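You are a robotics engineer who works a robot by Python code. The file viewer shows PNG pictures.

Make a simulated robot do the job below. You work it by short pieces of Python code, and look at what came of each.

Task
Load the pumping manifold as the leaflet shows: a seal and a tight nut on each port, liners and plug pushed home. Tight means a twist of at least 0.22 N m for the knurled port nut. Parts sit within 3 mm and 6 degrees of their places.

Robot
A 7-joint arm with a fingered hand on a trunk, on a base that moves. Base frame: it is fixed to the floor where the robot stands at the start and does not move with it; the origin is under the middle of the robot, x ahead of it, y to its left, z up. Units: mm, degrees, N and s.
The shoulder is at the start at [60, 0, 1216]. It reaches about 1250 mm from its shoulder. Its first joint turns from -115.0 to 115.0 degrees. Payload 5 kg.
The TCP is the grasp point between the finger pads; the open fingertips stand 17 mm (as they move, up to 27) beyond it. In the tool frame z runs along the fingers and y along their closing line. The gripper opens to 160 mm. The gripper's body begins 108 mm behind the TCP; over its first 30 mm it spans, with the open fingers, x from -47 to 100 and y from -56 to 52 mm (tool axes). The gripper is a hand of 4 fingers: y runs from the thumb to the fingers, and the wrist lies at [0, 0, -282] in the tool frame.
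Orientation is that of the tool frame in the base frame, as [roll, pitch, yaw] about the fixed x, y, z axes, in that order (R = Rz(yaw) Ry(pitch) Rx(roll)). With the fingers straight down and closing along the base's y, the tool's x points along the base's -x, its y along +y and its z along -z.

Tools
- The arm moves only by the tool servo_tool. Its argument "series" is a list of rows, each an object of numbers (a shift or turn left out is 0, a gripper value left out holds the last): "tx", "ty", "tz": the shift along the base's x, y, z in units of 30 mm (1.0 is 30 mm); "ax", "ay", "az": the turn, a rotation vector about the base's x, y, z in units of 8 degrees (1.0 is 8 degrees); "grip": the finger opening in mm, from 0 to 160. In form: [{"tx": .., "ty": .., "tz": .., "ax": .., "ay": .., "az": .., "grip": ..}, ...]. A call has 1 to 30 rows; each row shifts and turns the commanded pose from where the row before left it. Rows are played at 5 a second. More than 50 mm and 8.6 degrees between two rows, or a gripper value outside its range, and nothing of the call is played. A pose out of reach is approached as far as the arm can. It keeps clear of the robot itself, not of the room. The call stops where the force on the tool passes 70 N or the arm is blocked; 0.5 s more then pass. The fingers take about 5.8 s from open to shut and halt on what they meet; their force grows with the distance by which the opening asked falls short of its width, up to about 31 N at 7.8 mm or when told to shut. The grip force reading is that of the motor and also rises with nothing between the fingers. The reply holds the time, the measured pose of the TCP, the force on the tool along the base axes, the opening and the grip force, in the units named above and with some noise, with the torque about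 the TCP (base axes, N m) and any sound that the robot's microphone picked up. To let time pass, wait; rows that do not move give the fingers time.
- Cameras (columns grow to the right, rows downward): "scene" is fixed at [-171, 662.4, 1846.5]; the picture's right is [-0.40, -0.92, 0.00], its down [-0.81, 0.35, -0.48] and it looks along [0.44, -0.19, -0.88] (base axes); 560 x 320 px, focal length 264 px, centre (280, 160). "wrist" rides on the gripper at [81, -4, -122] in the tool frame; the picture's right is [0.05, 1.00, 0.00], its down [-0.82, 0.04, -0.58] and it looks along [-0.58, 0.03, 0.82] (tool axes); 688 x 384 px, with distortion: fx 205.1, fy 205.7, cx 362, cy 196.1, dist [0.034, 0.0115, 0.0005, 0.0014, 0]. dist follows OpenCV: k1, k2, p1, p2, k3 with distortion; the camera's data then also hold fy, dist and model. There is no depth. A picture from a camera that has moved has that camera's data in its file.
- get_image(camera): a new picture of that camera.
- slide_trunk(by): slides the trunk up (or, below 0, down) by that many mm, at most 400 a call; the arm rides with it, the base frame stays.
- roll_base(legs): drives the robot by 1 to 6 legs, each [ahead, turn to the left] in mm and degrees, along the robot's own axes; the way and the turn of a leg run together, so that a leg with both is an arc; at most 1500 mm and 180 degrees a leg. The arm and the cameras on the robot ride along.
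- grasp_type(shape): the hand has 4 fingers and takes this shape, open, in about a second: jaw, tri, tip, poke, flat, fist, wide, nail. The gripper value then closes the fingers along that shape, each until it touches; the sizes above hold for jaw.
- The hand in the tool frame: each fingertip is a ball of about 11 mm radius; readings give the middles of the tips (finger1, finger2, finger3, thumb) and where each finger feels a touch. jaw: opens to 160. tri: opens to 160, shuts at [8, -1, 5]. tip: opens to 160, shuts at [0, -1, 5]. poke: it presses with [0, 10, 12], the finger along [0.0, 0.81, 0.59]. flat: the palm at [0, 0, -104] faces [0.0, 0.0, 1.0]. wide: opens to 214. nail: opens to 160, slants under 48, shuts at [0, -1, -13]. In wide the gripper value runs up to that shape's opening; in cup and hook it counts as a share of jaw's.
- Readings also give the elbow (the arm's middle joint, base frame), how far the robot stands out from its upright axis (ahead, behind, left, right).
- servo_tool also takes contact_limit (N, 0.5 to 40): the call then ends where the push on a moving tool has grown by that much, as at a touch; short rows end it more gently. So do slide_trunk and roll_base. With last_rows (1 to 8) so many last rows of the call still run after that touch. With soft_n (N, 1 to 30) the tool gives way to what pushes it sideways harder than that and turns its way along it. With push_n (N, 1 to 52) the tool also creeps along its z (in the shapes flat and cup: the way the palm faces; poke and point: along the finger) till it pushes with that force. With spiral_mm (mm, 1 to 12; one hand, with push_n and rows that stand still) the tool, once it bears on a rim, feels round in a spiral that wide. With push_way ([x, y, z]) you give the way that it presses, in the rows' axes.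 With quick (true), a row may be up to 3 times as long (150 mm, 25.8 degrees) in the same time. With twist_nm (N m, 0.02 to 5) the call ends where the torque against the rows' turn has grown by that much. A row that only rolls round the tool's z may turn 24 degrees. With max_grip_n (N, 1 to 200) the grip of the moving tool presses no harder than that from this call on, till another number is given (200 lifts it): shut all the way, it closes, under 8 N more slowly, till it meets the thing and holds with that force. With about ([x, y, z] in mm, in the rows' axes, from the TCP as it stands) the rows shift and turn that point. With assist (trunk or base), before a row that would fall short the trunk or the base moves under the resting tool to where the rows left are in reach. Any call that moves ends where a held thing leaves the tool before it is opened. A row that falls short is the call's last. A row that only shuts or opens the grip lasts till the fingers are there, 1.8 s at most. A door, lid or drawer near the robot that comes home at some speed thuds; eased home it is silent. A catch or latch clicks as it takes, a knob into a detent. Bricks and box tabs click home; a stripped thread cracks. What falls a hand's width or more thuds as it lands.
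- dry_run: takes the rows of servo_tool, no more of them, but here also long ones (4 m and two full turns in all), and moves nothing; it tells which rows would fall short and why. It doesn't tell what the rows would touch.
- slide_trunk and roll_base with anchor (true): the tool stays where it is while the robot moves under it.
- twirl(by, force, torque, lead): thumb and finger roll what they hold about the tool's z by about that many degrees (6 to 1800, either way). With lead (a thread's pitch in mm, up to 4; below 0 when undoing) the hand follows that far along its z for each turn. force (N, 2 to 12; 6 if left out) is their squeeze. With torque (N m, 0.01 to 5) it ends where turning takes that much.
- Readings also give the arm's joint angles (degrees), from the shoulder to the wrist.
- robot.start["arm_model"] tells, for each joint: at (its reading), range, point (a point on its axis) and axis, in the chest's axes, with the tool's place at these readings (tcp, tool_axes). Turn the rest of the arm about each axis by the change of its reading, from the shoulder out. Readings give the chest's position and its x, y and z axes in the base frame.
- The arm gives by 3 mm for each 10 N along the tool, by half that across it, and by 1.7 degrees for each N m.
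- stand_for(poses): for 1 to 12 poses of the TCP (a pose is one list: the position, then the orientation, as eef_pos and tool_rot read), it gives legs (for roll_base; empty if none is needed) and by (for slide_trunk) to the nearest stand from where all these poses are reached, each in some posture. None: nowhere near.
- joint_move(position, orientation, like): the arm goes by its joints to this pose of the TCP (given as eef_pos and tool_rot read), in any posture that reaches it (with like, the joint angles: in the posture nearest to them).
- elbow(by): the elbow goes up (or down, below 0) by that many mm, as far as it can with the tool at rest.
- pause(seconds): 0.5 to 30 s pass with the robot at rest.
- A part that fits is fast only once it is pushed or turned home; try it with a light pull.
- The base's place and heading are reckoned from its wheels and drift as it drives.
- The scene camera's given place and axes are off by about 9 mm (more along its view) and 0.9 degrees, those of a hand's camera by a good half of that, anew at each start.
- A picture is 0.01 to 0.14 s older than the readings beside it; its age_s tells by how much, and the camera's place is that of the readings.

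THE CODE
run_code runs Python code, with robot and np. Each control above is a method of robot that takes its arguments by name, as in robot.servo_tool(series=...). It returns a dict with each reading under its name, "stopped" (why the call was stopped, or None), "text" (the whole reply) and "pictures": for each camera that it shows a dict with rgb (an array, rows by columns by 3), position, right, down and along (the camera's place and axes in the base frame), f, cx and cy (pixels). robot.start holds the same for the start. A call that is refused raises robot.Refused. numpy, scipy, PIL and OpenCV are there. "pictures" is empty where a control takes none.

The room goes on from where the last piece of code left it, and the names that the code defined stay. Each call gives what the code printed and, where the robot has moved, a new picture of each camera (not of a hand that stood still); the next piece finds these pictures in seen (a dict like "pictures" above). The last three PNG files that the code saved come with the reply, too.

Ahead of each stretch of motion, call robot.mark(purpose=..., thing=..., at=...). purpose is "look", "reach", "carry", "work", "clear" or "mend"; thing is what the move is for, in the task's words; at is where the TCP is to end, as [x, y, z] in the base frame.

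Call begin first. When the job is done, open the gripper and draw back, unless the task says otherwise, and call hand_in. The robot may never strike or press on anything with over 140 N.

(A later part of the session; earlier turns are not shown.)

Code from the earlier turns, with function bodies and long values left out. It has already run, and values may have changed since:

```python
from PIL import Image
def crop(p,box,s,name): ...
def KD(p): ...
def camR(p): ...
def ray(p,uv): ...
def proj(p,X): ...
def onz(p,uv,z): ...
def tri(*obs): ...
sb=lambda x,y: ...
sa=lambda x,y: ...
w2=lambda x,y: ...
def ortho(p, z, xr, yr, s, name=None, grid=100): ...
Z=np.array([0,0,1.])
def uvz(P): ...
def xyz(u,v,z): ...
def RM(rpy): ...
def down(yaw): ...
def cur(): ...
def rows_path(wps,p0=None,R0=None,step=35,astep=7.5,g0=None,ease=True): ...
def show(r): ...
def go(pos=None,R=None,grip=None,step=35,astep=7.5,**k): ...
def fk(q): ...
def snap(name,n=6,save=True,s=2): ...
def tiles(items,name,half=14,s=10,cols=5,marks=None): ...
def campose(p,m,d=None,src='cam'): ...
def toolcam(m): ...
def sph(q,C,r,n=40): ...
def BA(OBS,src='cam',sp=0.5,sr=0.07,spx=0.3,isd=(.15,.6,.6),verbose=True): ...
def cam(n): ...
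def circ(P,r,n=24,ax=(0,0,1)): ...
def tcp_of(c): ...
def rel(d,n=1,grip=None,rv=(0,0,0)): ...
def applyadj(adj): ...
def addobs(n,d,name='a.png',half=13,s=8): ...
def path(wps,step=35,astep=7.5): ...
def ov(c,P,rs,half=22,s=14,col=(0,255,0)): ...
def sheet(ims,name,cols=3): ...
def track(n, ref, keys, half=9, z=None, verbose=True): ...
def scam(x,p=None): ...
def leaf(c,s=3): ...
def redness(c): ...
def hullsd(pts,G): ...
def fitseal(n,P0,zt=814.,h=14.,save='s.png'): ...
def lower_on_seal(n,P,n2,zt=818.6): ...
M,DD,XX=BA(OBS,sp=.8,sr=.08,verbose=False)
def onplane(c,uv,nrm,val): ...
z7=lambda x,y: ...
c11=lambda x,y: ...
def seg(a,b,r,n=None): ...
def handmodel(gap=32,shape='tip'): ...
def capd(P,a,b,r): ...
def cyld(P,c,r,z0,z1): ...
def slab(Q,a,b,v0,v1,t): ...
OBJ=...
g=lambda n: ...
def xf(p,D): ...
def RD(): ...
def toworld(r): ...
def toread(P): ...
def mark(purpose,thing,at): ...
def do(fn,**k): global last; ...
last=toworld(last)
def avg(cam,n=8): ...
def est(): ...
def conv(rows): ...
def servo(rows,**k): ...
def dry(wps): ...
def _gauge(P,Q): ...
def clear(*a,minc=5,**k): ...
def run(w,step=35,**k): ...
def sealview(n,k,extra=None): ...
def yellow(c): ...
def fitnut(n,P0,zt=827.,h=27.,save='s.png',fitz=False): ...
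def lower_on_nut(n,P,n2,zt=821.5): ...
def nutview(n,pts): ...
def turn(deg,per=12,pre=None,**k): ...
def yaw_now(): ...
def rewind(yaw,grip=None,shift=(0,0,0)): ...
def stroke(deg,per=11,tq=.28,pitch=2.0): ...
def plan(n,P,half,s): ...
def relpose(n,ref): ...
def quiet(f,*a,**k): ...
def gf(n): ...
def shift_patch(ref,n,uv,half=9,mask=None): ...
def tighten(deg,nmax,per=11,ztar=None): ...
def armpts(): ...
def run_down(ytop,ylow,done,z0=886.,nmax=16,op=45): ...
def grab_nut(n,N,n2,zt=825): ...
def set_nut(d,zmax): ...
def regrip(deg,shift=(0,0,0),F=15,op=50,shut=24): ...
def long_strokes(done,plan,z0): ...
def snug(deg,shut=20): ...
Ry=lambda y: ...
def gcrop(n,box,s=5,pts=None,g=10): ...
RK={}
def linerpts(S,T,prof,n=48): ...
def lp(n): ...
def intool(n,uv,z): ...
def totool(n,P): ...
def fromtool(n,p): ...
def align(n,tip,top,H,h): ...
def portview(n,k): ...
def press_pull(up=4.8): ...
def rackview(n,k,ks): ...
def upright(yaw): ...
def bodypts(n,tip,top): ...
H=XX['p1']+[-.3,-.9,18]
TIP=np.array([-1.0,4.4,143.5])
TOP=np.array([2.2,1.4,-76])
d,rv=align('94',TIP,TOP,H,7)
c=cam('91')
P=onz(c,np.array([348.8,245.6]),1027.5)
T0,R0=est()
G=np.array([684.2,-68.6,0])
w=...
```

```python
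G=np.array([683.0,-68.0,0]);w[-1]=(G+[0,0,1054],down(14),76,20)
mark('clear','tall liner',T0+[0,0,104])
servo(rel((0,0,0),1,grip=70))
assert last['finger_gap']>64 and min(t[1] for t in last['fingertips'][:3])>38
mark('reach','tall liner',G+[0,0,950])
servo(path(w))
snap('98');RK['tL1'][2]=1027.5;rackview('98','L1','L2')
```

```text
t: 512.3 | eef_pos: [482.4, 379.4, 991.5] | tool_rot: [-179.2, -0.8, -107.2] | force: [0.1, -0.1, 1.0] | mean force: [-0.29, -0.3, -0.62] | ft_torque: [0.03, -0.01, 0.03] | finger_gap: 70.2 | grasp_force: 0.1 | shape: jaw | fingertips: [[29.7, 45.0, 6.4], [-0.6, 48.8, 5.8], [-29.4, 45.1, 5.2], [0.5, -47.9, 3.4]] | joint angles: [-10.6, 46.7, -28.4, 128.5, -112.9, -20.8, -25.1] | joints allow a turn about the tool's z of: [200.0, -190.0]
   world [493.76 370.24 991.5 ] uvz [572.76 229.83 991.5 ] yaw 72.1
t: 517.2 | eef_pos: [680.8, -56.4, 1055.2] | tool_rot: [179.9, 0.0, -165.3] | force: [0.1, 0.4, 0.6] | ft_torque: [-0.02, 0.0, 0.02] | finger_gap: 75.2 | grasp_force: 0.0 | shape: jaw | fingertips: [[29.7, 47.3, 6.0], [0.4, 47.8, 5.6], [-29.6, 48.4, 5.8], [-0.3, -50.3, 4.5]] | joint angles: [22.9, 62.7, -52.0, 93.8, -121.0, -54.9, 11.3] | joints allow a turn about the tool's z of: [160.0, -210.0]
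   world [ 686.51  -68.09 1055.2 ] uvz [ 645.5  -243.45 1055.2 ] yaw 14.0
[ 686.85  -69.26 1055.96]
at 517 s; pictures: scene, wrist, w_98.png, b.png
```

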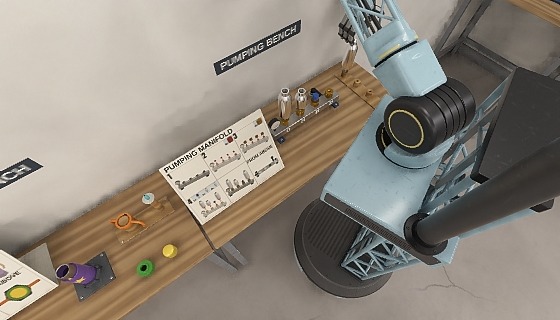

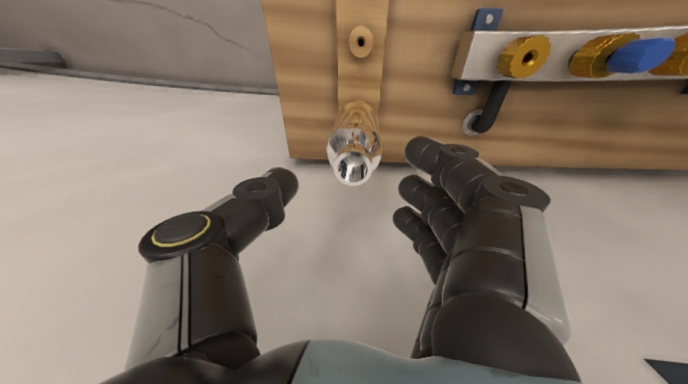

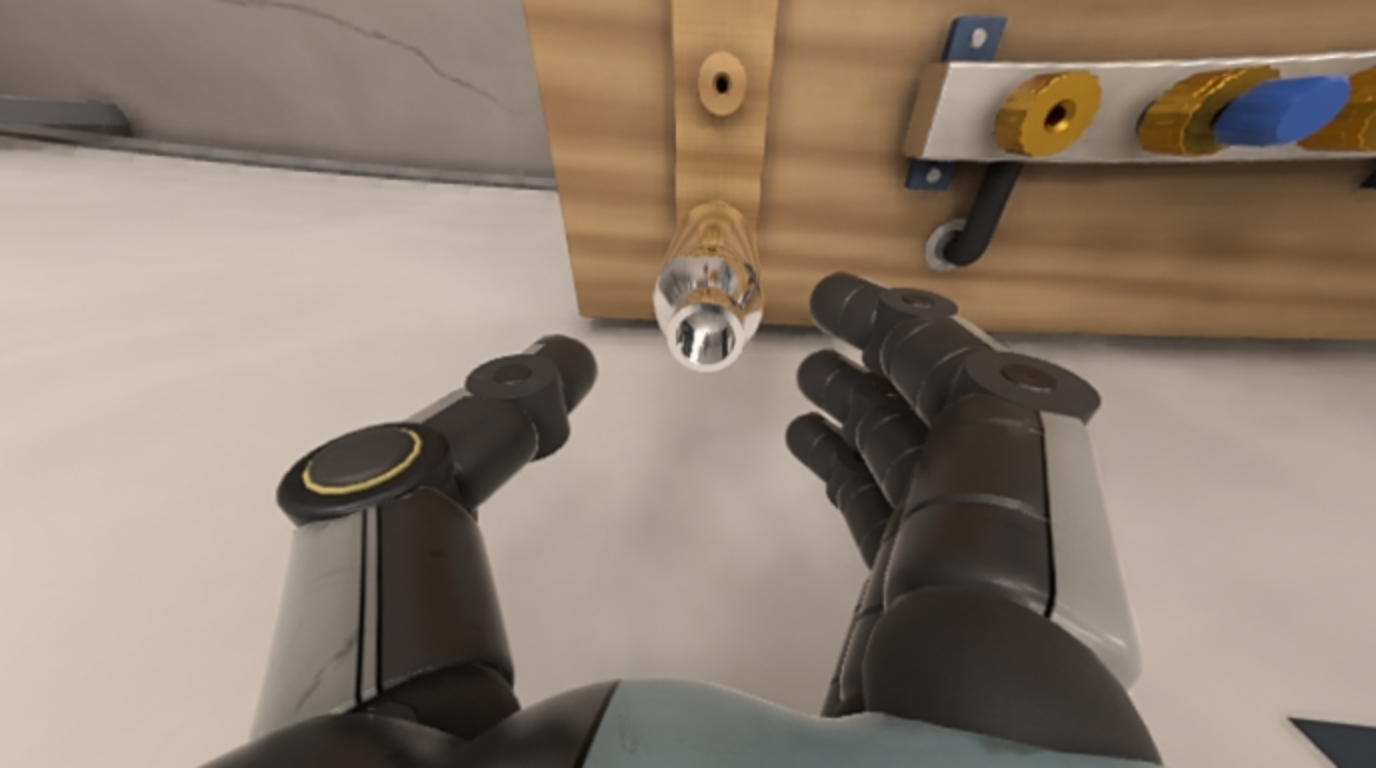

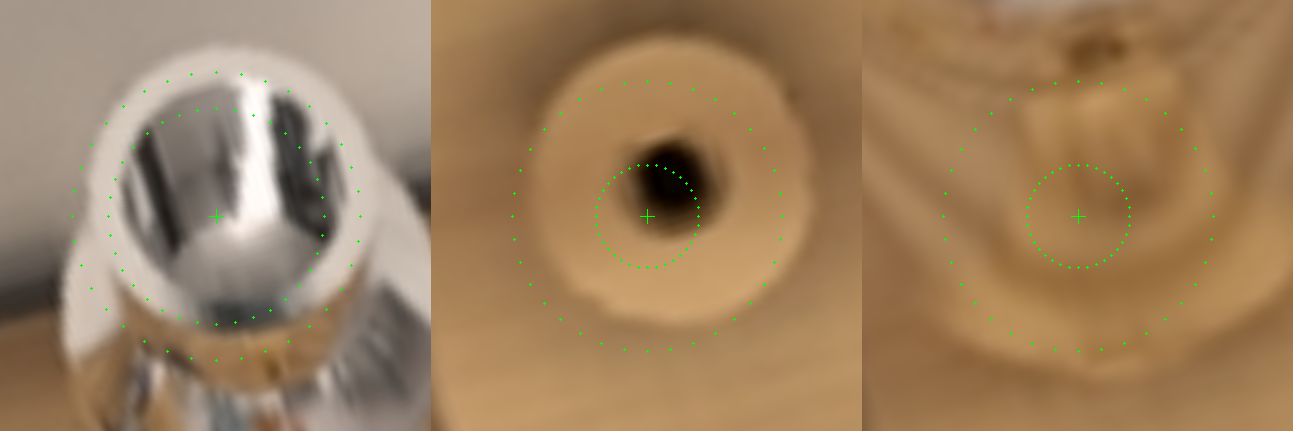

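```python
servo(rel((-3,.5,-30),1)+rel((0,0,-52),2)+rel((0,0,-16),1)+rel((0,0,-6),1))
snap('99',save=False);rackview('99','L1','L2')
```

```text
t: 518.6 | eef_pos: [674.9, -56.3, 948.9] | tool_rot: [179.9, 0.0, -165.3] | force: [-0.1, -0.8, 0.1] | ft_torque: [0.04, 0.03, -0.01] | finger_gap: 75.2 | grasp_force: 0.2 | shape: jaw | fingertips: [[29.7, 47.3, 6.0], [0.4, 47.8, 5.6], [-29.6, 48.4, 5.8], [-0.3, -50.3, 4.5]] | joint angles: [25.8, 70.2, -46.6, 92.1, -114.6, -49.0, 7.8] | joints allow a turn about the tool's z of: [170.0, -210.0]
   world [680.62 -67.91 948.9 ] uvz [ 639.85 -241.75  948.9 ] yaw 14.0
[680.97 -70.32 949.4 ]
at 519 s; pictures: scene, wrist, b.png
```

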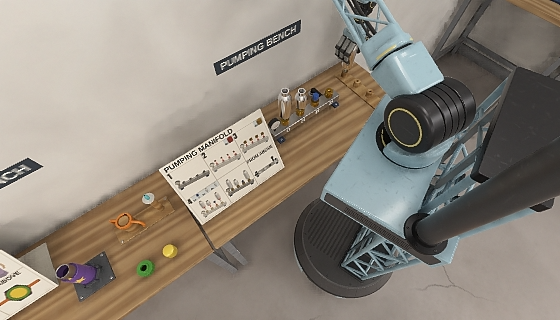

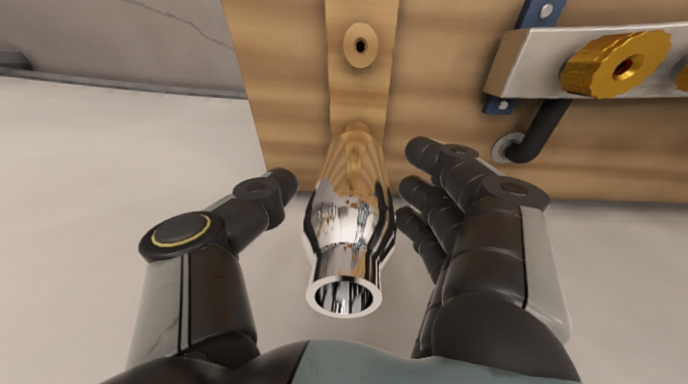

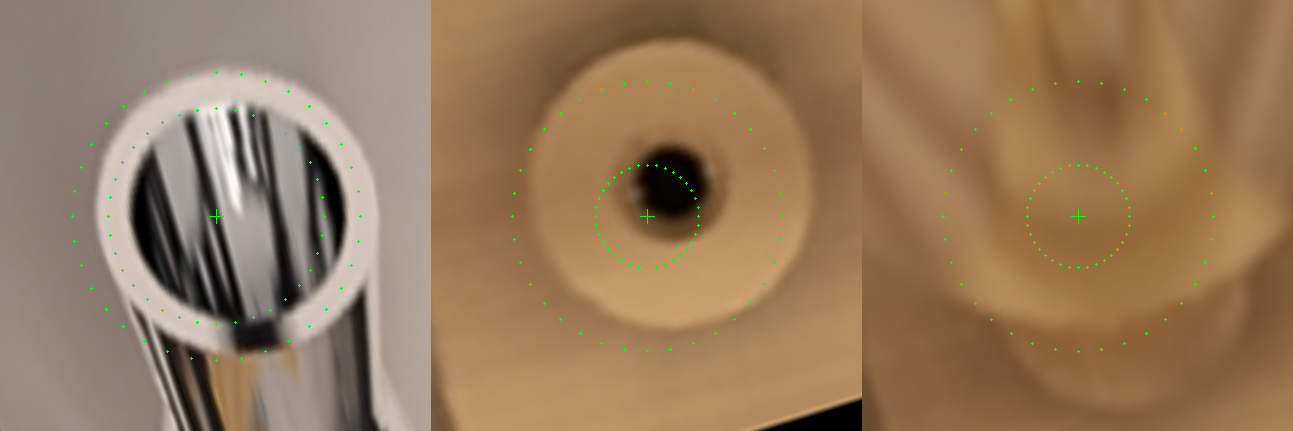

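```python
servo(rel((2,.5,0),1,grip=68)+rel((0,0,0),1,grip=22),max_grip_n=13)
snap('100',save=False);rackview('100','L1','L2')
```

```text
t: 520.2 | eef_pos: [676.7, -55.8, 950.3] | tool_rot: [179.9, 0.0, -165.3] | force: [-0.3, -0.7, -0.1] | ft_torque: [0.03, 0.0, -0.01] | finger_gap: 41.7 | grasp_force: 13.2 | shape: jaw | fingertips: [[28.8, 25.1, 5.5], [-0.2, 39.0, 7.2], [-29.9, 26.8, 5.2], [0.0, -33.0, 3.9]] | touch: [[22.1, 19.0, 4.7], [0.2, 31.0, 6.7], -, [-0.4, -22.8, 3.3]] | joint angles: [25.7, 70.3, -46.7, 91.9, -114.7, -49.2, 8.1] | joints allow a turn about the tool's z of: [160.0, -210.0]
   world [682.42 -67.43 950.3 ] uvz [ 641.72 -241.76  950.3 ] yaw 14.0
[683.76 -68.52 949.94]
at 520 s; pictures: scene, wrist, b.png
```

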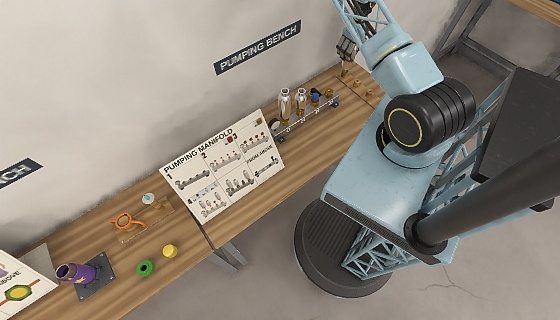

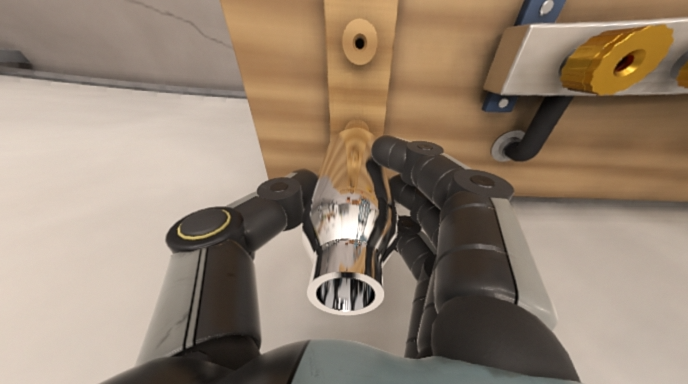

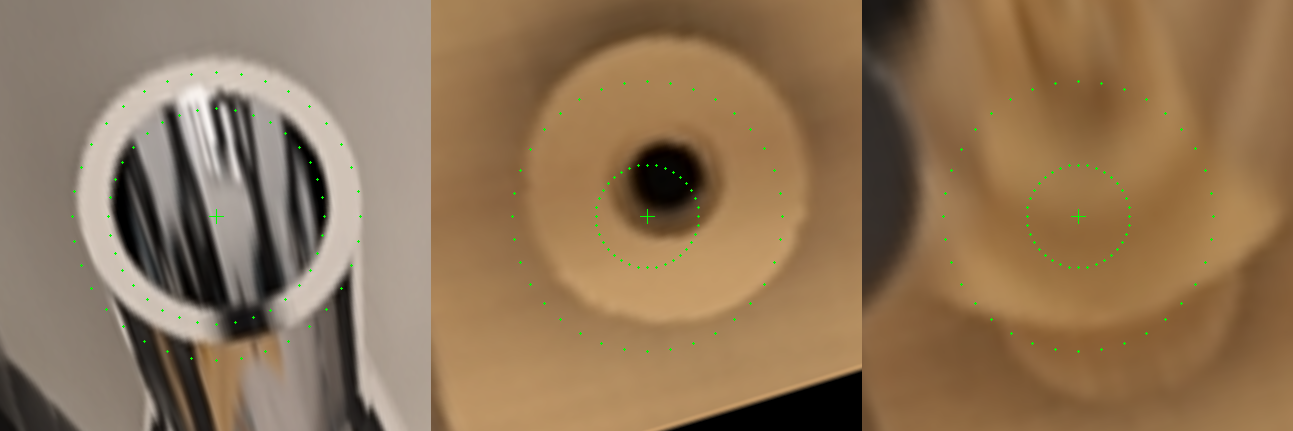

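```python
TIP=totool('100',np.array([685.1,-63.7,808]));TOP=totool('100',np.array([682.5,-66.8,1027.5]));print(TIP,TOP)
for k in ('L1','L1n'): OBJ.pop(k,None)
T0,R0=est()
Rn=upright(18)
tgt=XX['p4']+[0,-.5,18+15]-Rn.apply(TIP)
w=[(T0+[0,0,12],None,22,6),(T0+[0,0,48],None,None,12),(xyz(634,-215,1034),None,None,25),(xyz(605,-140,1056),down(16),None),(xyz(572,-60,1057),Rn,None,30),(tgt,Rn,None,10)]
held=seg((0,3,-35),(0,3,64),27)+seg((0,3,85),TIP,5)
assert clear(w,gap=45,shape='jaw',held=held,skip=('sL1',),lim=40) and dry(w)
mark('carry','tall liner',tgt-[0,0,54])
servo(path(w))
snap('101')
c=cam('101');H=XX['p4']+[0,0,18]
sheet([gcrop('100',(325,100,390,165),9,np.vstack([proj(cam('100'),circ(np.array([685,-63.9,808]),15.5,40)),bodypts('100',TIP,TOP)]),g=5),gcrop('101',(325,100,390,165),9,np.vstack([proj(c,circ(H,19.5,40)),proj(c,circ(H,7.5,20)),bodypts('101',TIP,TOP)]),g=5)],'a.png',cols=2)
portview('101','p4')
```

```text
[ -2.44   3.5  141.97] [  0.8    2.44 -77.55]
clearance {'p4': (9.1, 'held', 5, 1.0)}
every row is in reach
t: 523.8 | eef_pos: [550.3, 114.9, 1046.6] | tool_rot: [-179.6, -1.2, -161.4] | force: [0.8, -0.6, -1.8] | ft_torque: [0.0, 0.01, 0.02] | finger_gap: 41.9 | grasp_force: 13.0 | shape: jaw | fingertips: [[29.6, 24.3, 5.7], [-0.2, 39.0, 7.2], [-29.7, 25.3, 4.9], [0.0, -33.0, 3.9]] | touch: [[22.3, 19.3, 5.2], [-0.3, 30.5, 7.1], -, [0.0, -22.8, 4.9]] | joint angles: [4.6, 52.0, -49.7, 121.4, -115.1, -40.6, 5.0] | joints allow a turn about the tool's z of: [170.0, -210.0]
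   world [ 558.24  104.88 1046.6 ] uvz [ 566.36  -43.17 1046.6 ] yaw 17.9
[ 558.04  105.14 1044.84] tip [ -0.69   0.32 902.84] top [   0.14    0.95 1122.37]
at 524 s; pictures: scene, wrist, w_101.png, a.png, b.png
```

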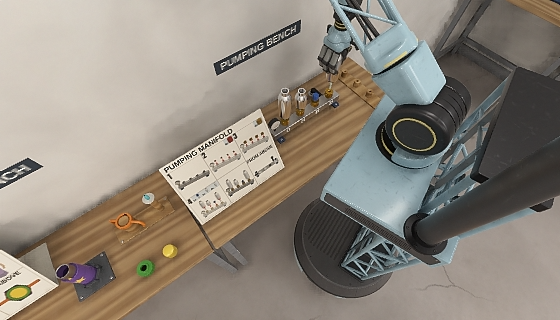

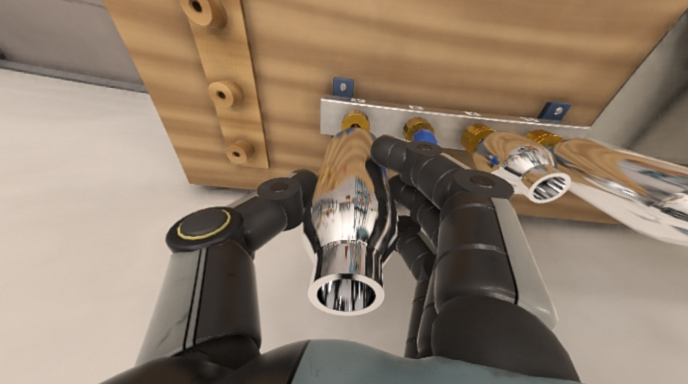

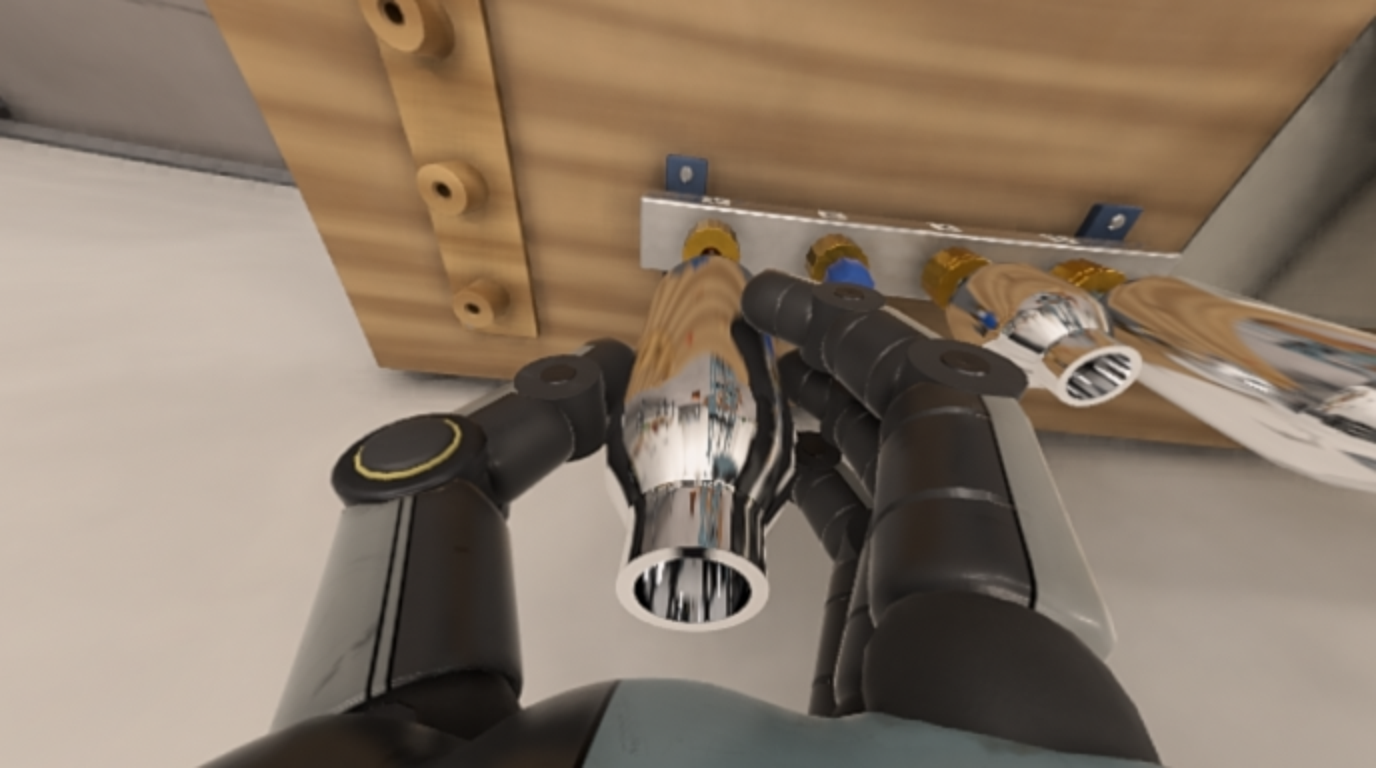

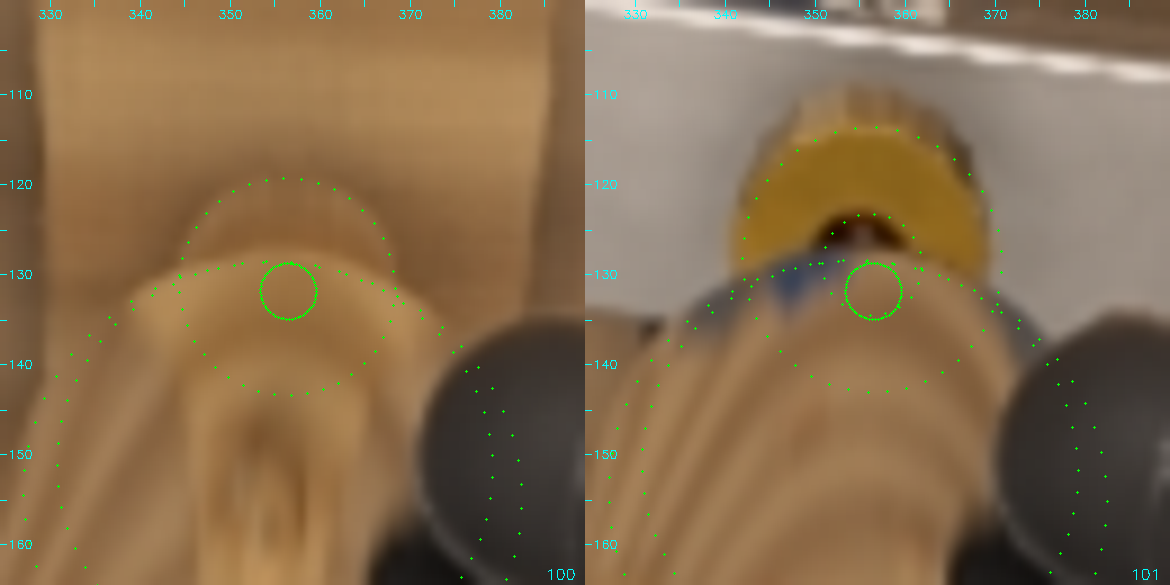

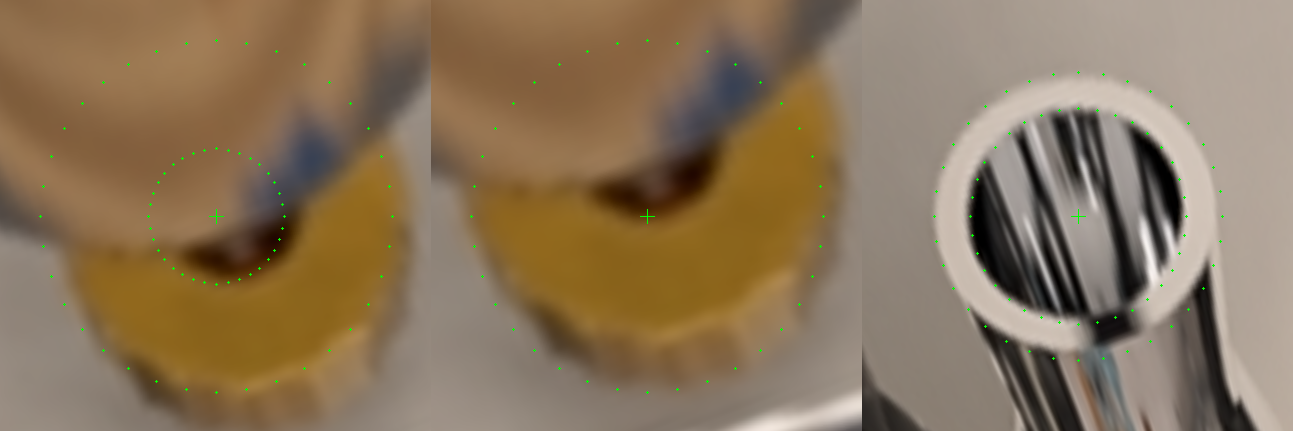

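```python
TIP=np.array([-2.2,3.3,142]);TOP=np.array([.6,2.8,-77.5]);H=XX['p4']+[.6,-1.9,18]
d,rv=align('101',TIP,TOP,H,7)
servo(rel(d,2,rv=rv)+rel((0,0,-33),13),contact_limit=3)
snap('102',save=False);portview('102','p4')
```

```text
shift [ 0.76 -2.79 -7.73] turn [ 0.34 -0.28  0.  ]
t: 527.2 | eef_pos: [549.7, 112.3, 1006.8] | tool_rot: [-179.9, -0.8, -161.4] | force: [0.1, 0.2, -1.8] | ft_torque: [-0.03, -0.03, -0.01] | finger_gap: 42.0 | grasp_force: 13.5 | shape: jaw | fingertips: [[29.6, 24.3, 5.7], [-0.2, 39.0, 7.2], [-29.7, 25.3, 4.9], [0.0, -33.0, 3.9]] | touch: [[22.0, 19.2, 5.5], [-0.3, 31.1, 7.0], -, [0.0, -23.2, 4.2]] | joint angles: [7.8, 55.1, -45.8, 120.5, -110.3, -38.5, 1.1] | joints allow a turn about the tool's z of: [170.0, -210.0]
   world [ 557.6   102.29 1006.8 ] uvz [ 565.08  -45.51 1006.8 ] yaw 17.9
[ 558.57  102.35 1006.62] tip [  0.02  -1.19 864.61] top [   0.57   -2.28 1084.12]
at 527 s; pictures: scene, wrist, b.png
```

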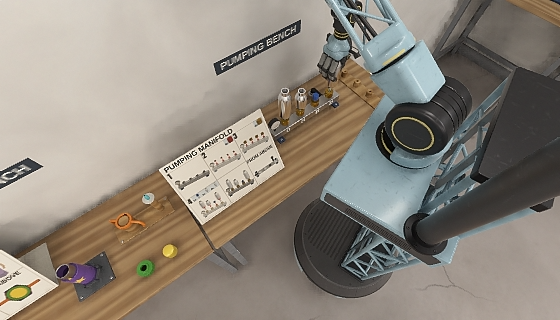

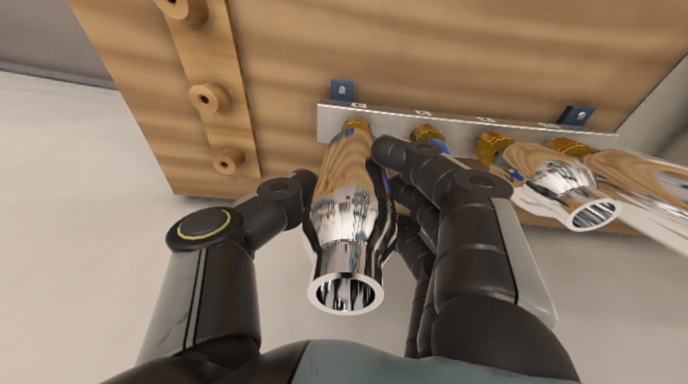

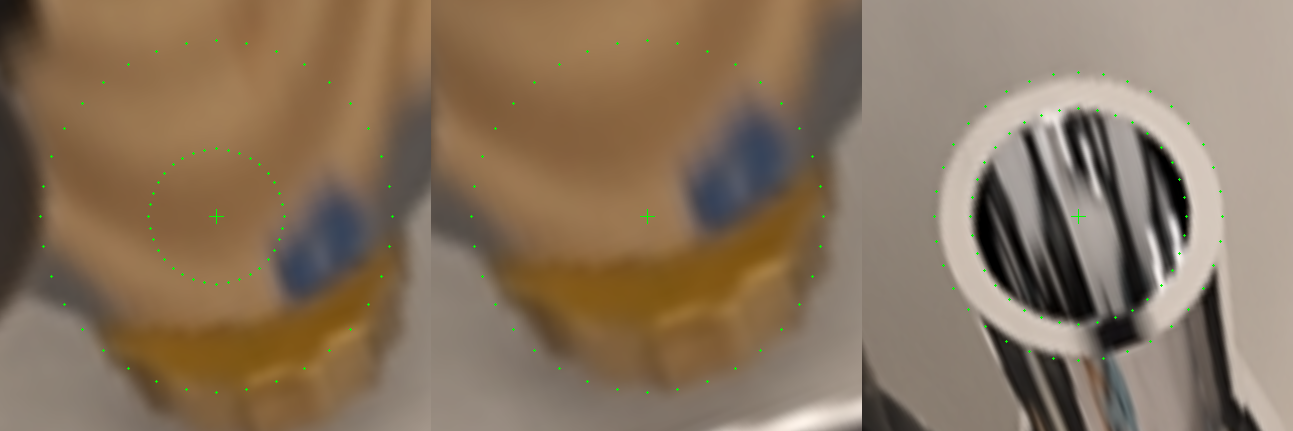

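```python
mark('work','tall liner',last['eef_pos']-16*Z)
r=servo(rel((0,.6,-8),3)+rel((0,0,-15),9),contact_limit=6)
snap('103',save=False);portview('103','p4')
```

```text
t: 530.0 | eef_pos: [550.7, 113.7, 990.0] | tool_rot: [-179.9, -0.8, -161.4] | force: [-0.8, 1.9, -0.2] | ft_torque: [-0.07, -0.02, 0.03] | finger_gap: 42.1 | grasp_force: 13.2 | shape: jaw | fingertips: [[29.6, 24.3, 5.7], [-0.1, 40.2, 7.3], [-29.7, 25.3, 4.9], [0.0, -33.0, 3.9]] | touch: [[21.6, 18.8, 4.9], [-0.3, 31.8, 7.0], -, [0.8, -22.0, 4.7]] | joint angles: [9.2, 56.1, -43.7, 120.1, -108.9, -37.0, 0.0] | joints allow a turn about the tool's z of: [170.0, -210.0] | heard: snap | stopped in row 11: the force on the tool changed by as much as was asked; the commanded pose now lies on the row's line, as far along as the tool got
STOPPED: stopped in row 11: the force on the tool changed by as much as was asked; the commanded pose now lies on the row's line, as far along as the tool got
   world [558.62 103.68 990.  ] uvz [566.42 -44.44 990.  ] yaw 17.9
[558.82 103.02 990.08] tip [  0.18  -0.97 848.06] top [   0.88   -1.37 1067.58]
at 530 s; pictures: scene, wrist, b.png
```

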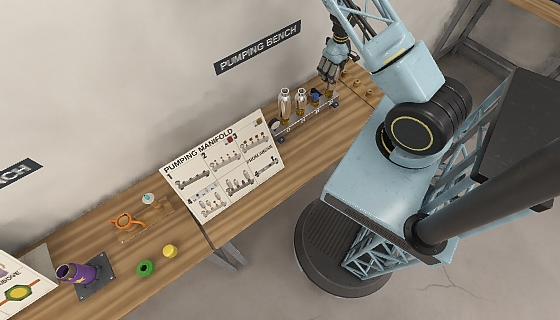

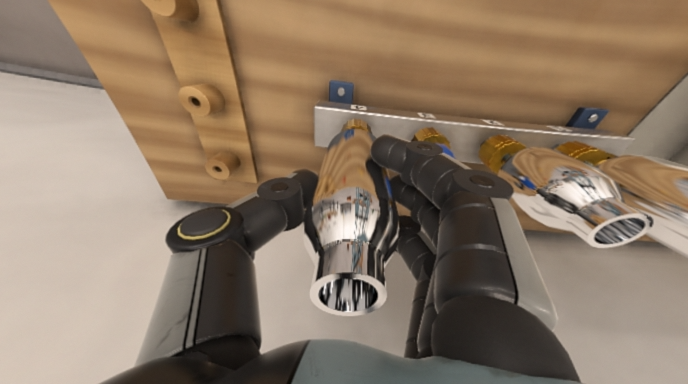

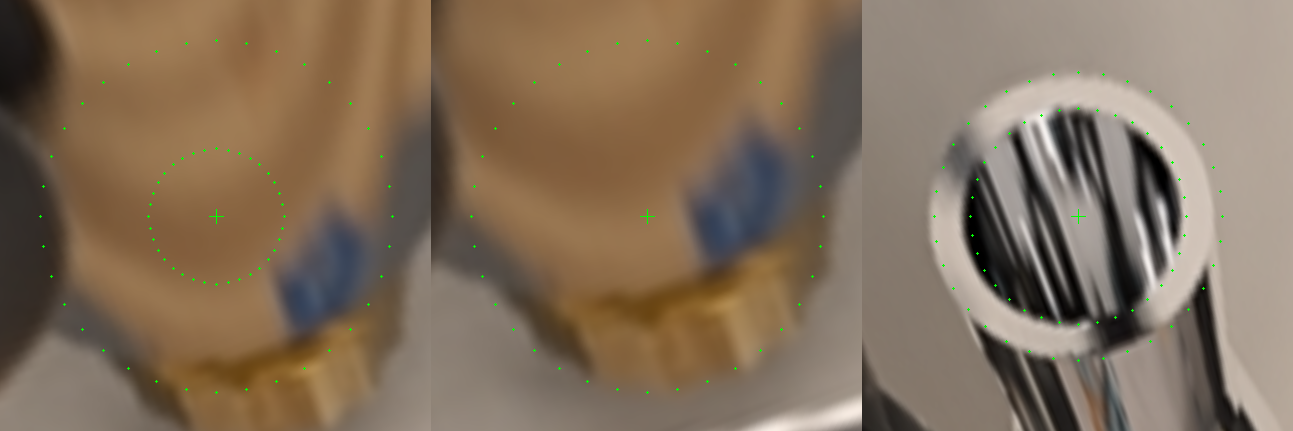

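```python
press_pull(5.6)
snap('104',save=False);portview('104','p4')
OBJ['L1']=(XX['p4'],28,900,1041);OBJ['L1n']=(XX['p4'],16.5,1041,1069)
T0,R0=est()
w=[(T0+[0,0,20],None,74,12),(T0+[0,0,104],down(17),84,28),(xyz(520,-25,1135),down(15),104),(xyz(450,30,1175),down(15),130,25)]
print(clear(w[:2],gap=78,shape='jaw',skip=('L1',),lim=50));print(clear(w[2:],gap=130,shape='jaw',lim=60,start=w[1][:2]));print(dry(w))
```

```text
t: 531.1 | eef_pos: [551.5, 112.9, 989.3] | tool_rot: [-179.8, -0.7, -161.4] | force: [-2.0, 1.8, 8.7] | mean force: [-0.45, 1.59, 7.47] | ft_torque: [-0.01, 0.02, 0.0] | finger_gap: 41.8 | grasp_force: 13.3 | shape: jaw | fingertips: [[29.6, 24.3, 5.7], [0.5, 38.8, 7.2], [-29.7, 25.3, 4.9], [0.0, -33.0, 3.9]] | touch: [[21.2, 19.4, 5.3], [-0.4, 32.1, 7.3], -, [-0.1, -24.0, 4.5]] | joint angles: [9.2, 56.2, -43.7, 120.0, -108.8, -36.9, 0.0] | joints allow a turn about the tool's z of: [170.0, -210.0]
   world [559.41 102.87 989.3 ] uvz [566.97 -45.42 989.3 ] yaw 17.9
t: 532.4 | eef_pos: [550.4, 113.6, 990.5] | tool_rot: [-179.8, -0.7, -161.4] | force: [2.5, 0.9, -5.0] | mean force: [2.17, 1.3, -4.91] | ft_torque: [-0.08, -0.05, -0.01] | finger_gap: 41.6 | grasp_force: 13.1 | shape: jaw | fingertips: [[29.6, 24.3, 5.7], [0.5, 38.8, 7.2], [-29.7, 25.3, 4.9], [0.0, -33.0, 3.9]] | touch: [[22.4, 19.0, 4.6], [-0.3, 30.8, 6.9], -, [-1.3, -23.0, 4.2]] | joint angles: [9.0, 56.0, -43.8, 120.3, -108.8, -36.8, -0.1] | joints allow a turn about the tool's z of: [170.0, -210.0]
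   world [558.32 103.58 990.5 ] uvz [566.11 -44.45 990.5 ] yaw 17.9
[558.21 102.37 990.23] tip [ -0.1   -1.76 848.21] top [   0.06   -1.94 1067.73]
clearance {'L1n': (11.5, 'f2', 0, 0.0)}
True
clearance {'L1': (53.5, 'f2', 0, 0.0), 'L1n': (47.6, 'f2', 0, 0.0)}
True
every row is in reach
True
at 532 s; pictures: scene, wrist, b.png
```

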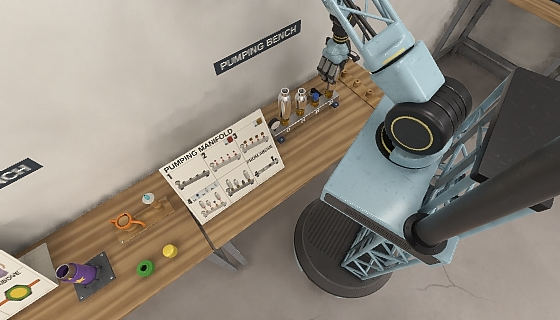

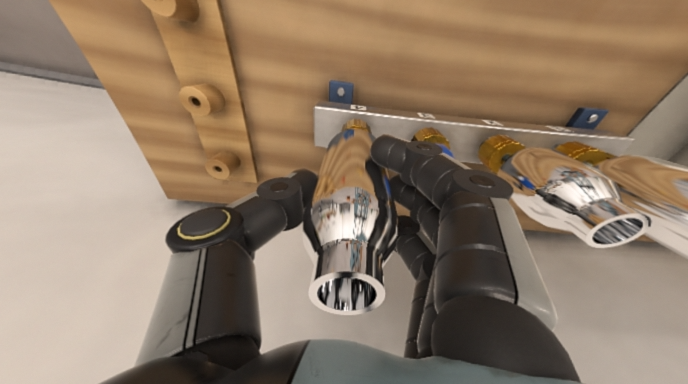

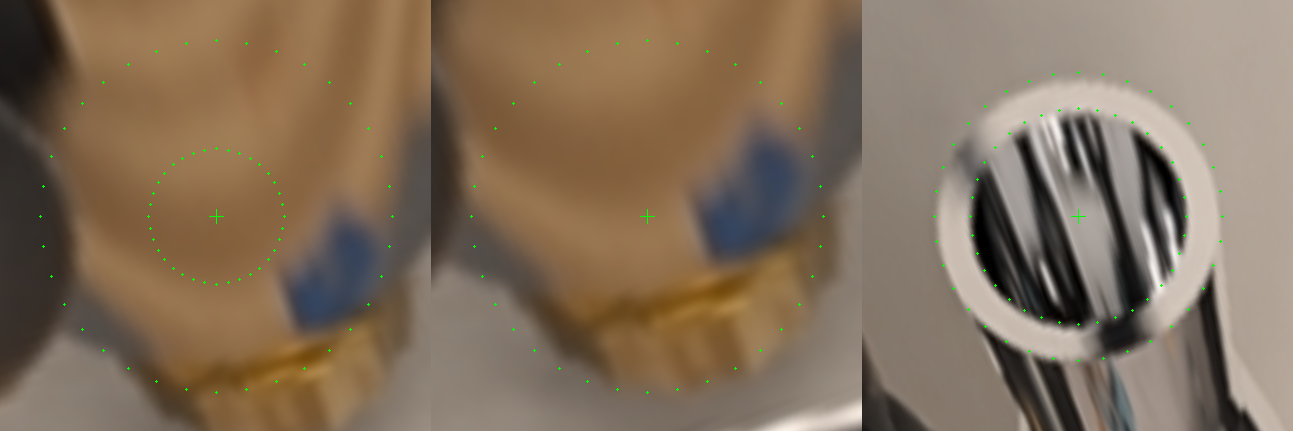

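```python
w=[(T0+[0,0,20],None,74,12),(T0+[0,0,104],down(17),84,28),(xyz(530,-5,1135),down(15),104),(xyz(455,85,1175),down(15),140,25)]
assert clear(w[2:],gap=110,shape='jaw',lim=70,start=w[1][:2]) and dry(w)
mark('clear','tall liner',w[-1][0])
servo(rel((0,0,0),1,grip=70))
assert last['finger_gap']>64 and min(t[1] for t in last['fingertips'][:3])>38
servo(path(w))
snap('105')
c=cam('105');sheet([ov(c,XX[k]*[1,1,0]+z*Z,r,s=7,half=24) for k,z,r in [('p1',1068,(12,16)),('p2',1008,(12,16)),('p3',923.5,(10.5,)),('p4',1068,(12,16))]],'b.png',cols=4)
p=avg('scene');crop(p,(150,70,360,230),6,'a.png')
```

```text
clearance {'L1': (47.2, 'f2', 0, 0.0), 'L1n': (38.3, 'f2', 0, 0.0)}
every row is in reach
t: 535.0 | eef_pos: [550.8, 113.7, 990.2] | tool_rot: [179.9, -0.8, -161.4] | force: [0.4, -0.1, -0.1] | mean force: [0.13, 0.3, -0.27] | ft_torque: [0.0, -0.01, 0.02] | finger_gap: 70.2 | grasp_force: 0.1 | shape: jaw | fingertips: [[30.4, 45.5, 6.5], [-0.4, 49.0, 5.3], [-29.8, 44.8, 6.2], [0.1, -46.6, 4.5]] | joint angles: [9.1, 56.1, -43.8, 120.1, -108.9, -37.1, 0.1] | joints allow a turn about the tool's z of: [170.0, -210.0]
   world [558.72 103.68 990.2 ] uvz [566.52 -44.46 990.2 ] yaw 17.9
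t: 538.5 | eef_pos: [408.1, 208.8, 1178.0] | tool_rot: [-179.8, 0.2, -164.3] | force: [-0.6, -0.3, -0.6] | ft_torque: [-0.02, -0.01, 0.01] | finger_gap: 139.6 | grasp_force: 0.0 | shape: jaw | fingertips: [[30.4, 80.8, 5.9], [0.1, 80.3, 7.1], [-30.5, 80.2, 5.4], [-0.5, -83.0, 4.0]] | joint angles: [-26.4, 30.8, -71.9, 142.1, -129.3, -38.9, 21.3] | joints allow a turn about the tool's z of: [170.0, -220.0]
   world [ 417.26  200.61 1178.  ] uvz [ 454.97   85.78 1178.  ] yaw 15.0
at 539 s; pictures: scene, wrist, w_105.png, b.png, a.png
```

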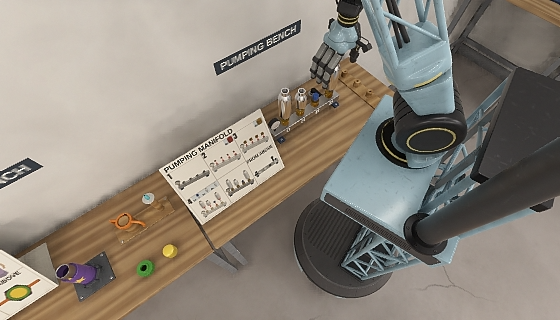

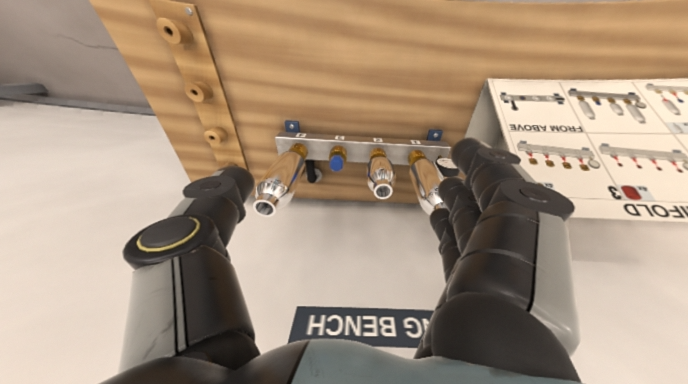

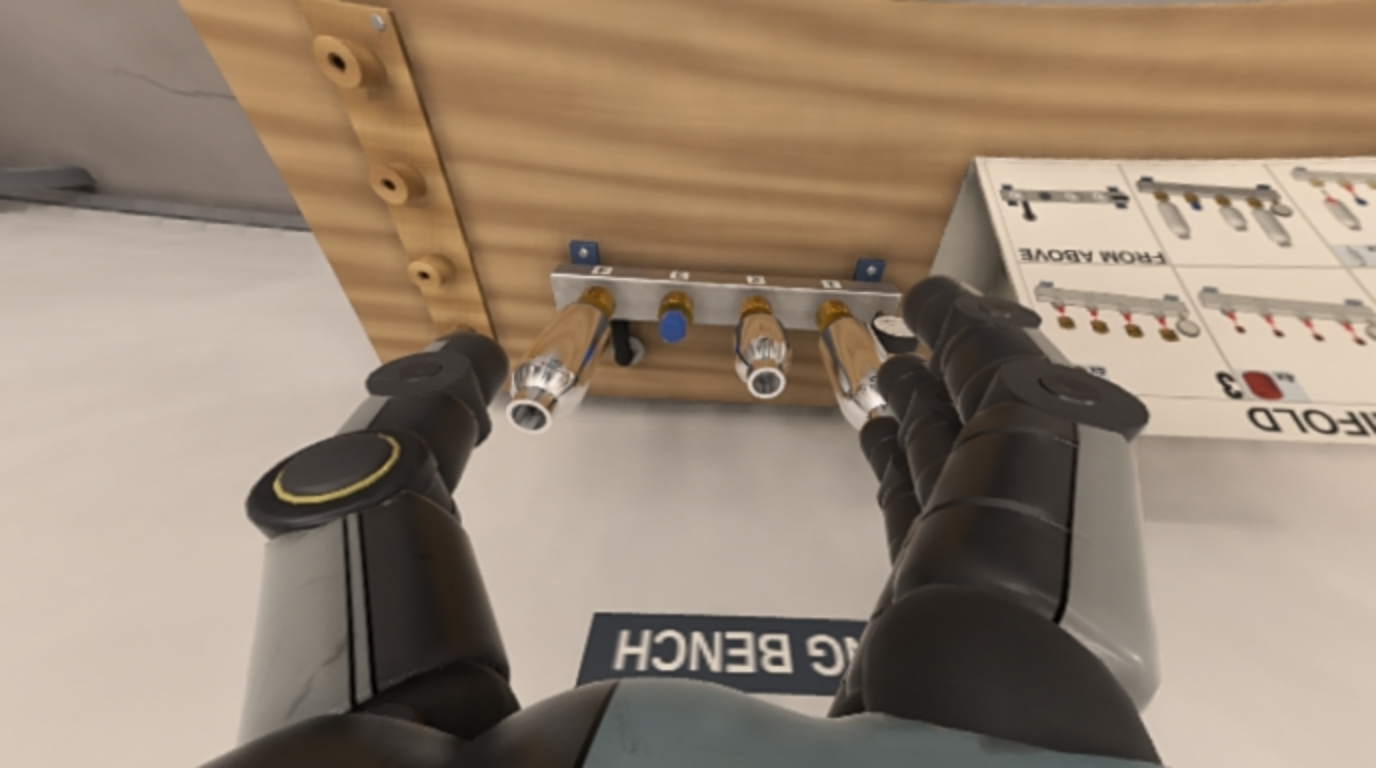

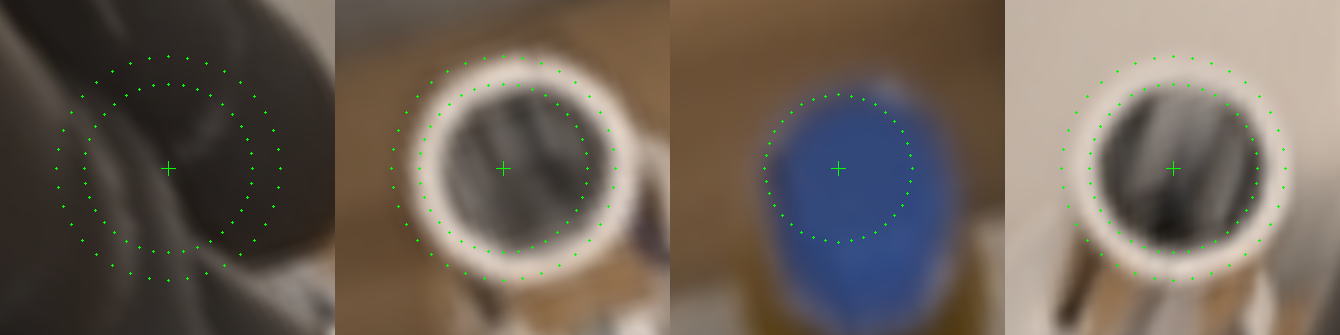

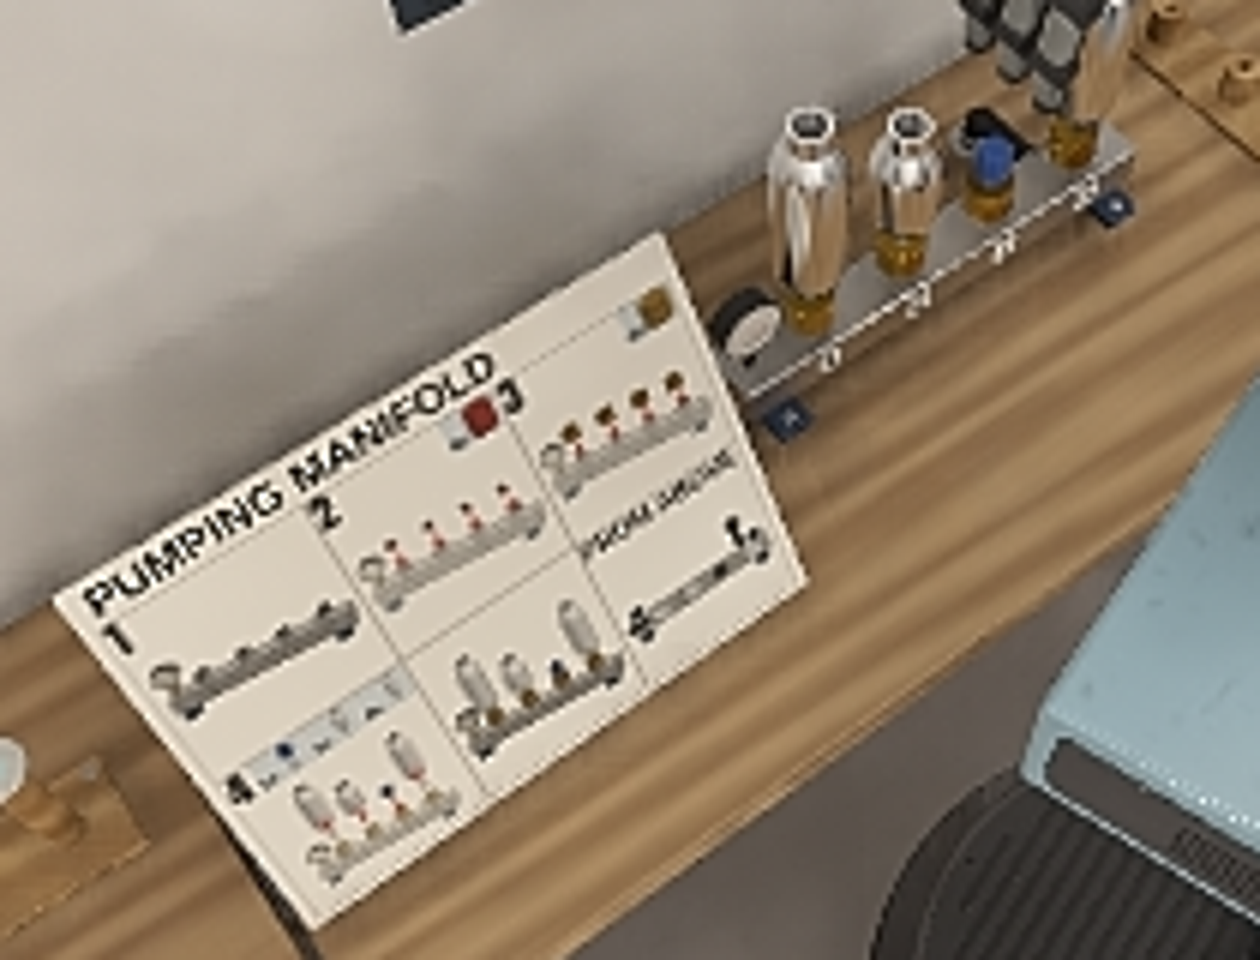

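```python
c=cam('105');off=np.array([0,-2.3,0])
pts=[]
for k,z in [('p1',1068),('p2',1008),('p4',1068)]:
    B=XX[k]*[1,1,0]+off;pts+=[circ(B+861*Z,19.5,30),circ(B+927*Z,27,40),circ(B+(z-42)*Z,27,40),circ(B+z*Z,16,30)]
B=XX['p3']*[1,1,0]+off;pts+=[circ(B+861*Z,19.5,30),circ(B+923*Z,10.5,20)]
Image.fromarray(gcrop('105',(245,115,465,225),6,proj(c,np.vstack(pts)))).save('a.png')
```

```text
at 539 s; pictures: a.png
```

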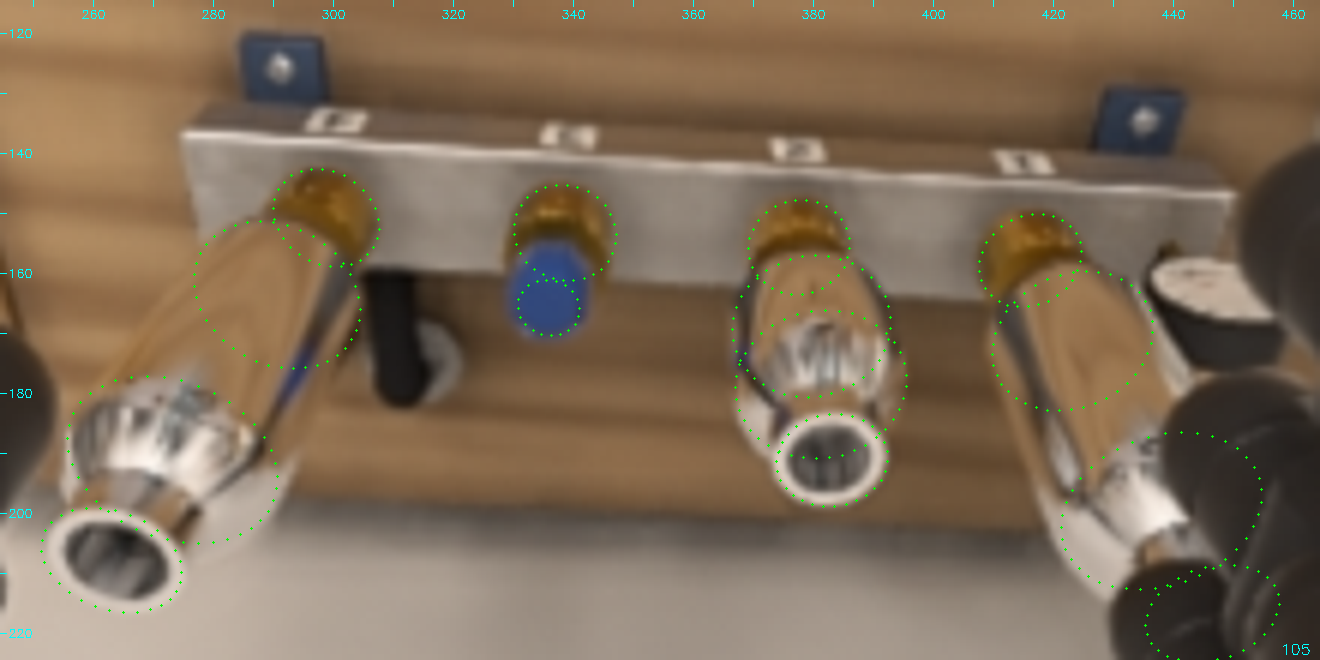

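Request:
hand_in()

```text
Handed in.
```

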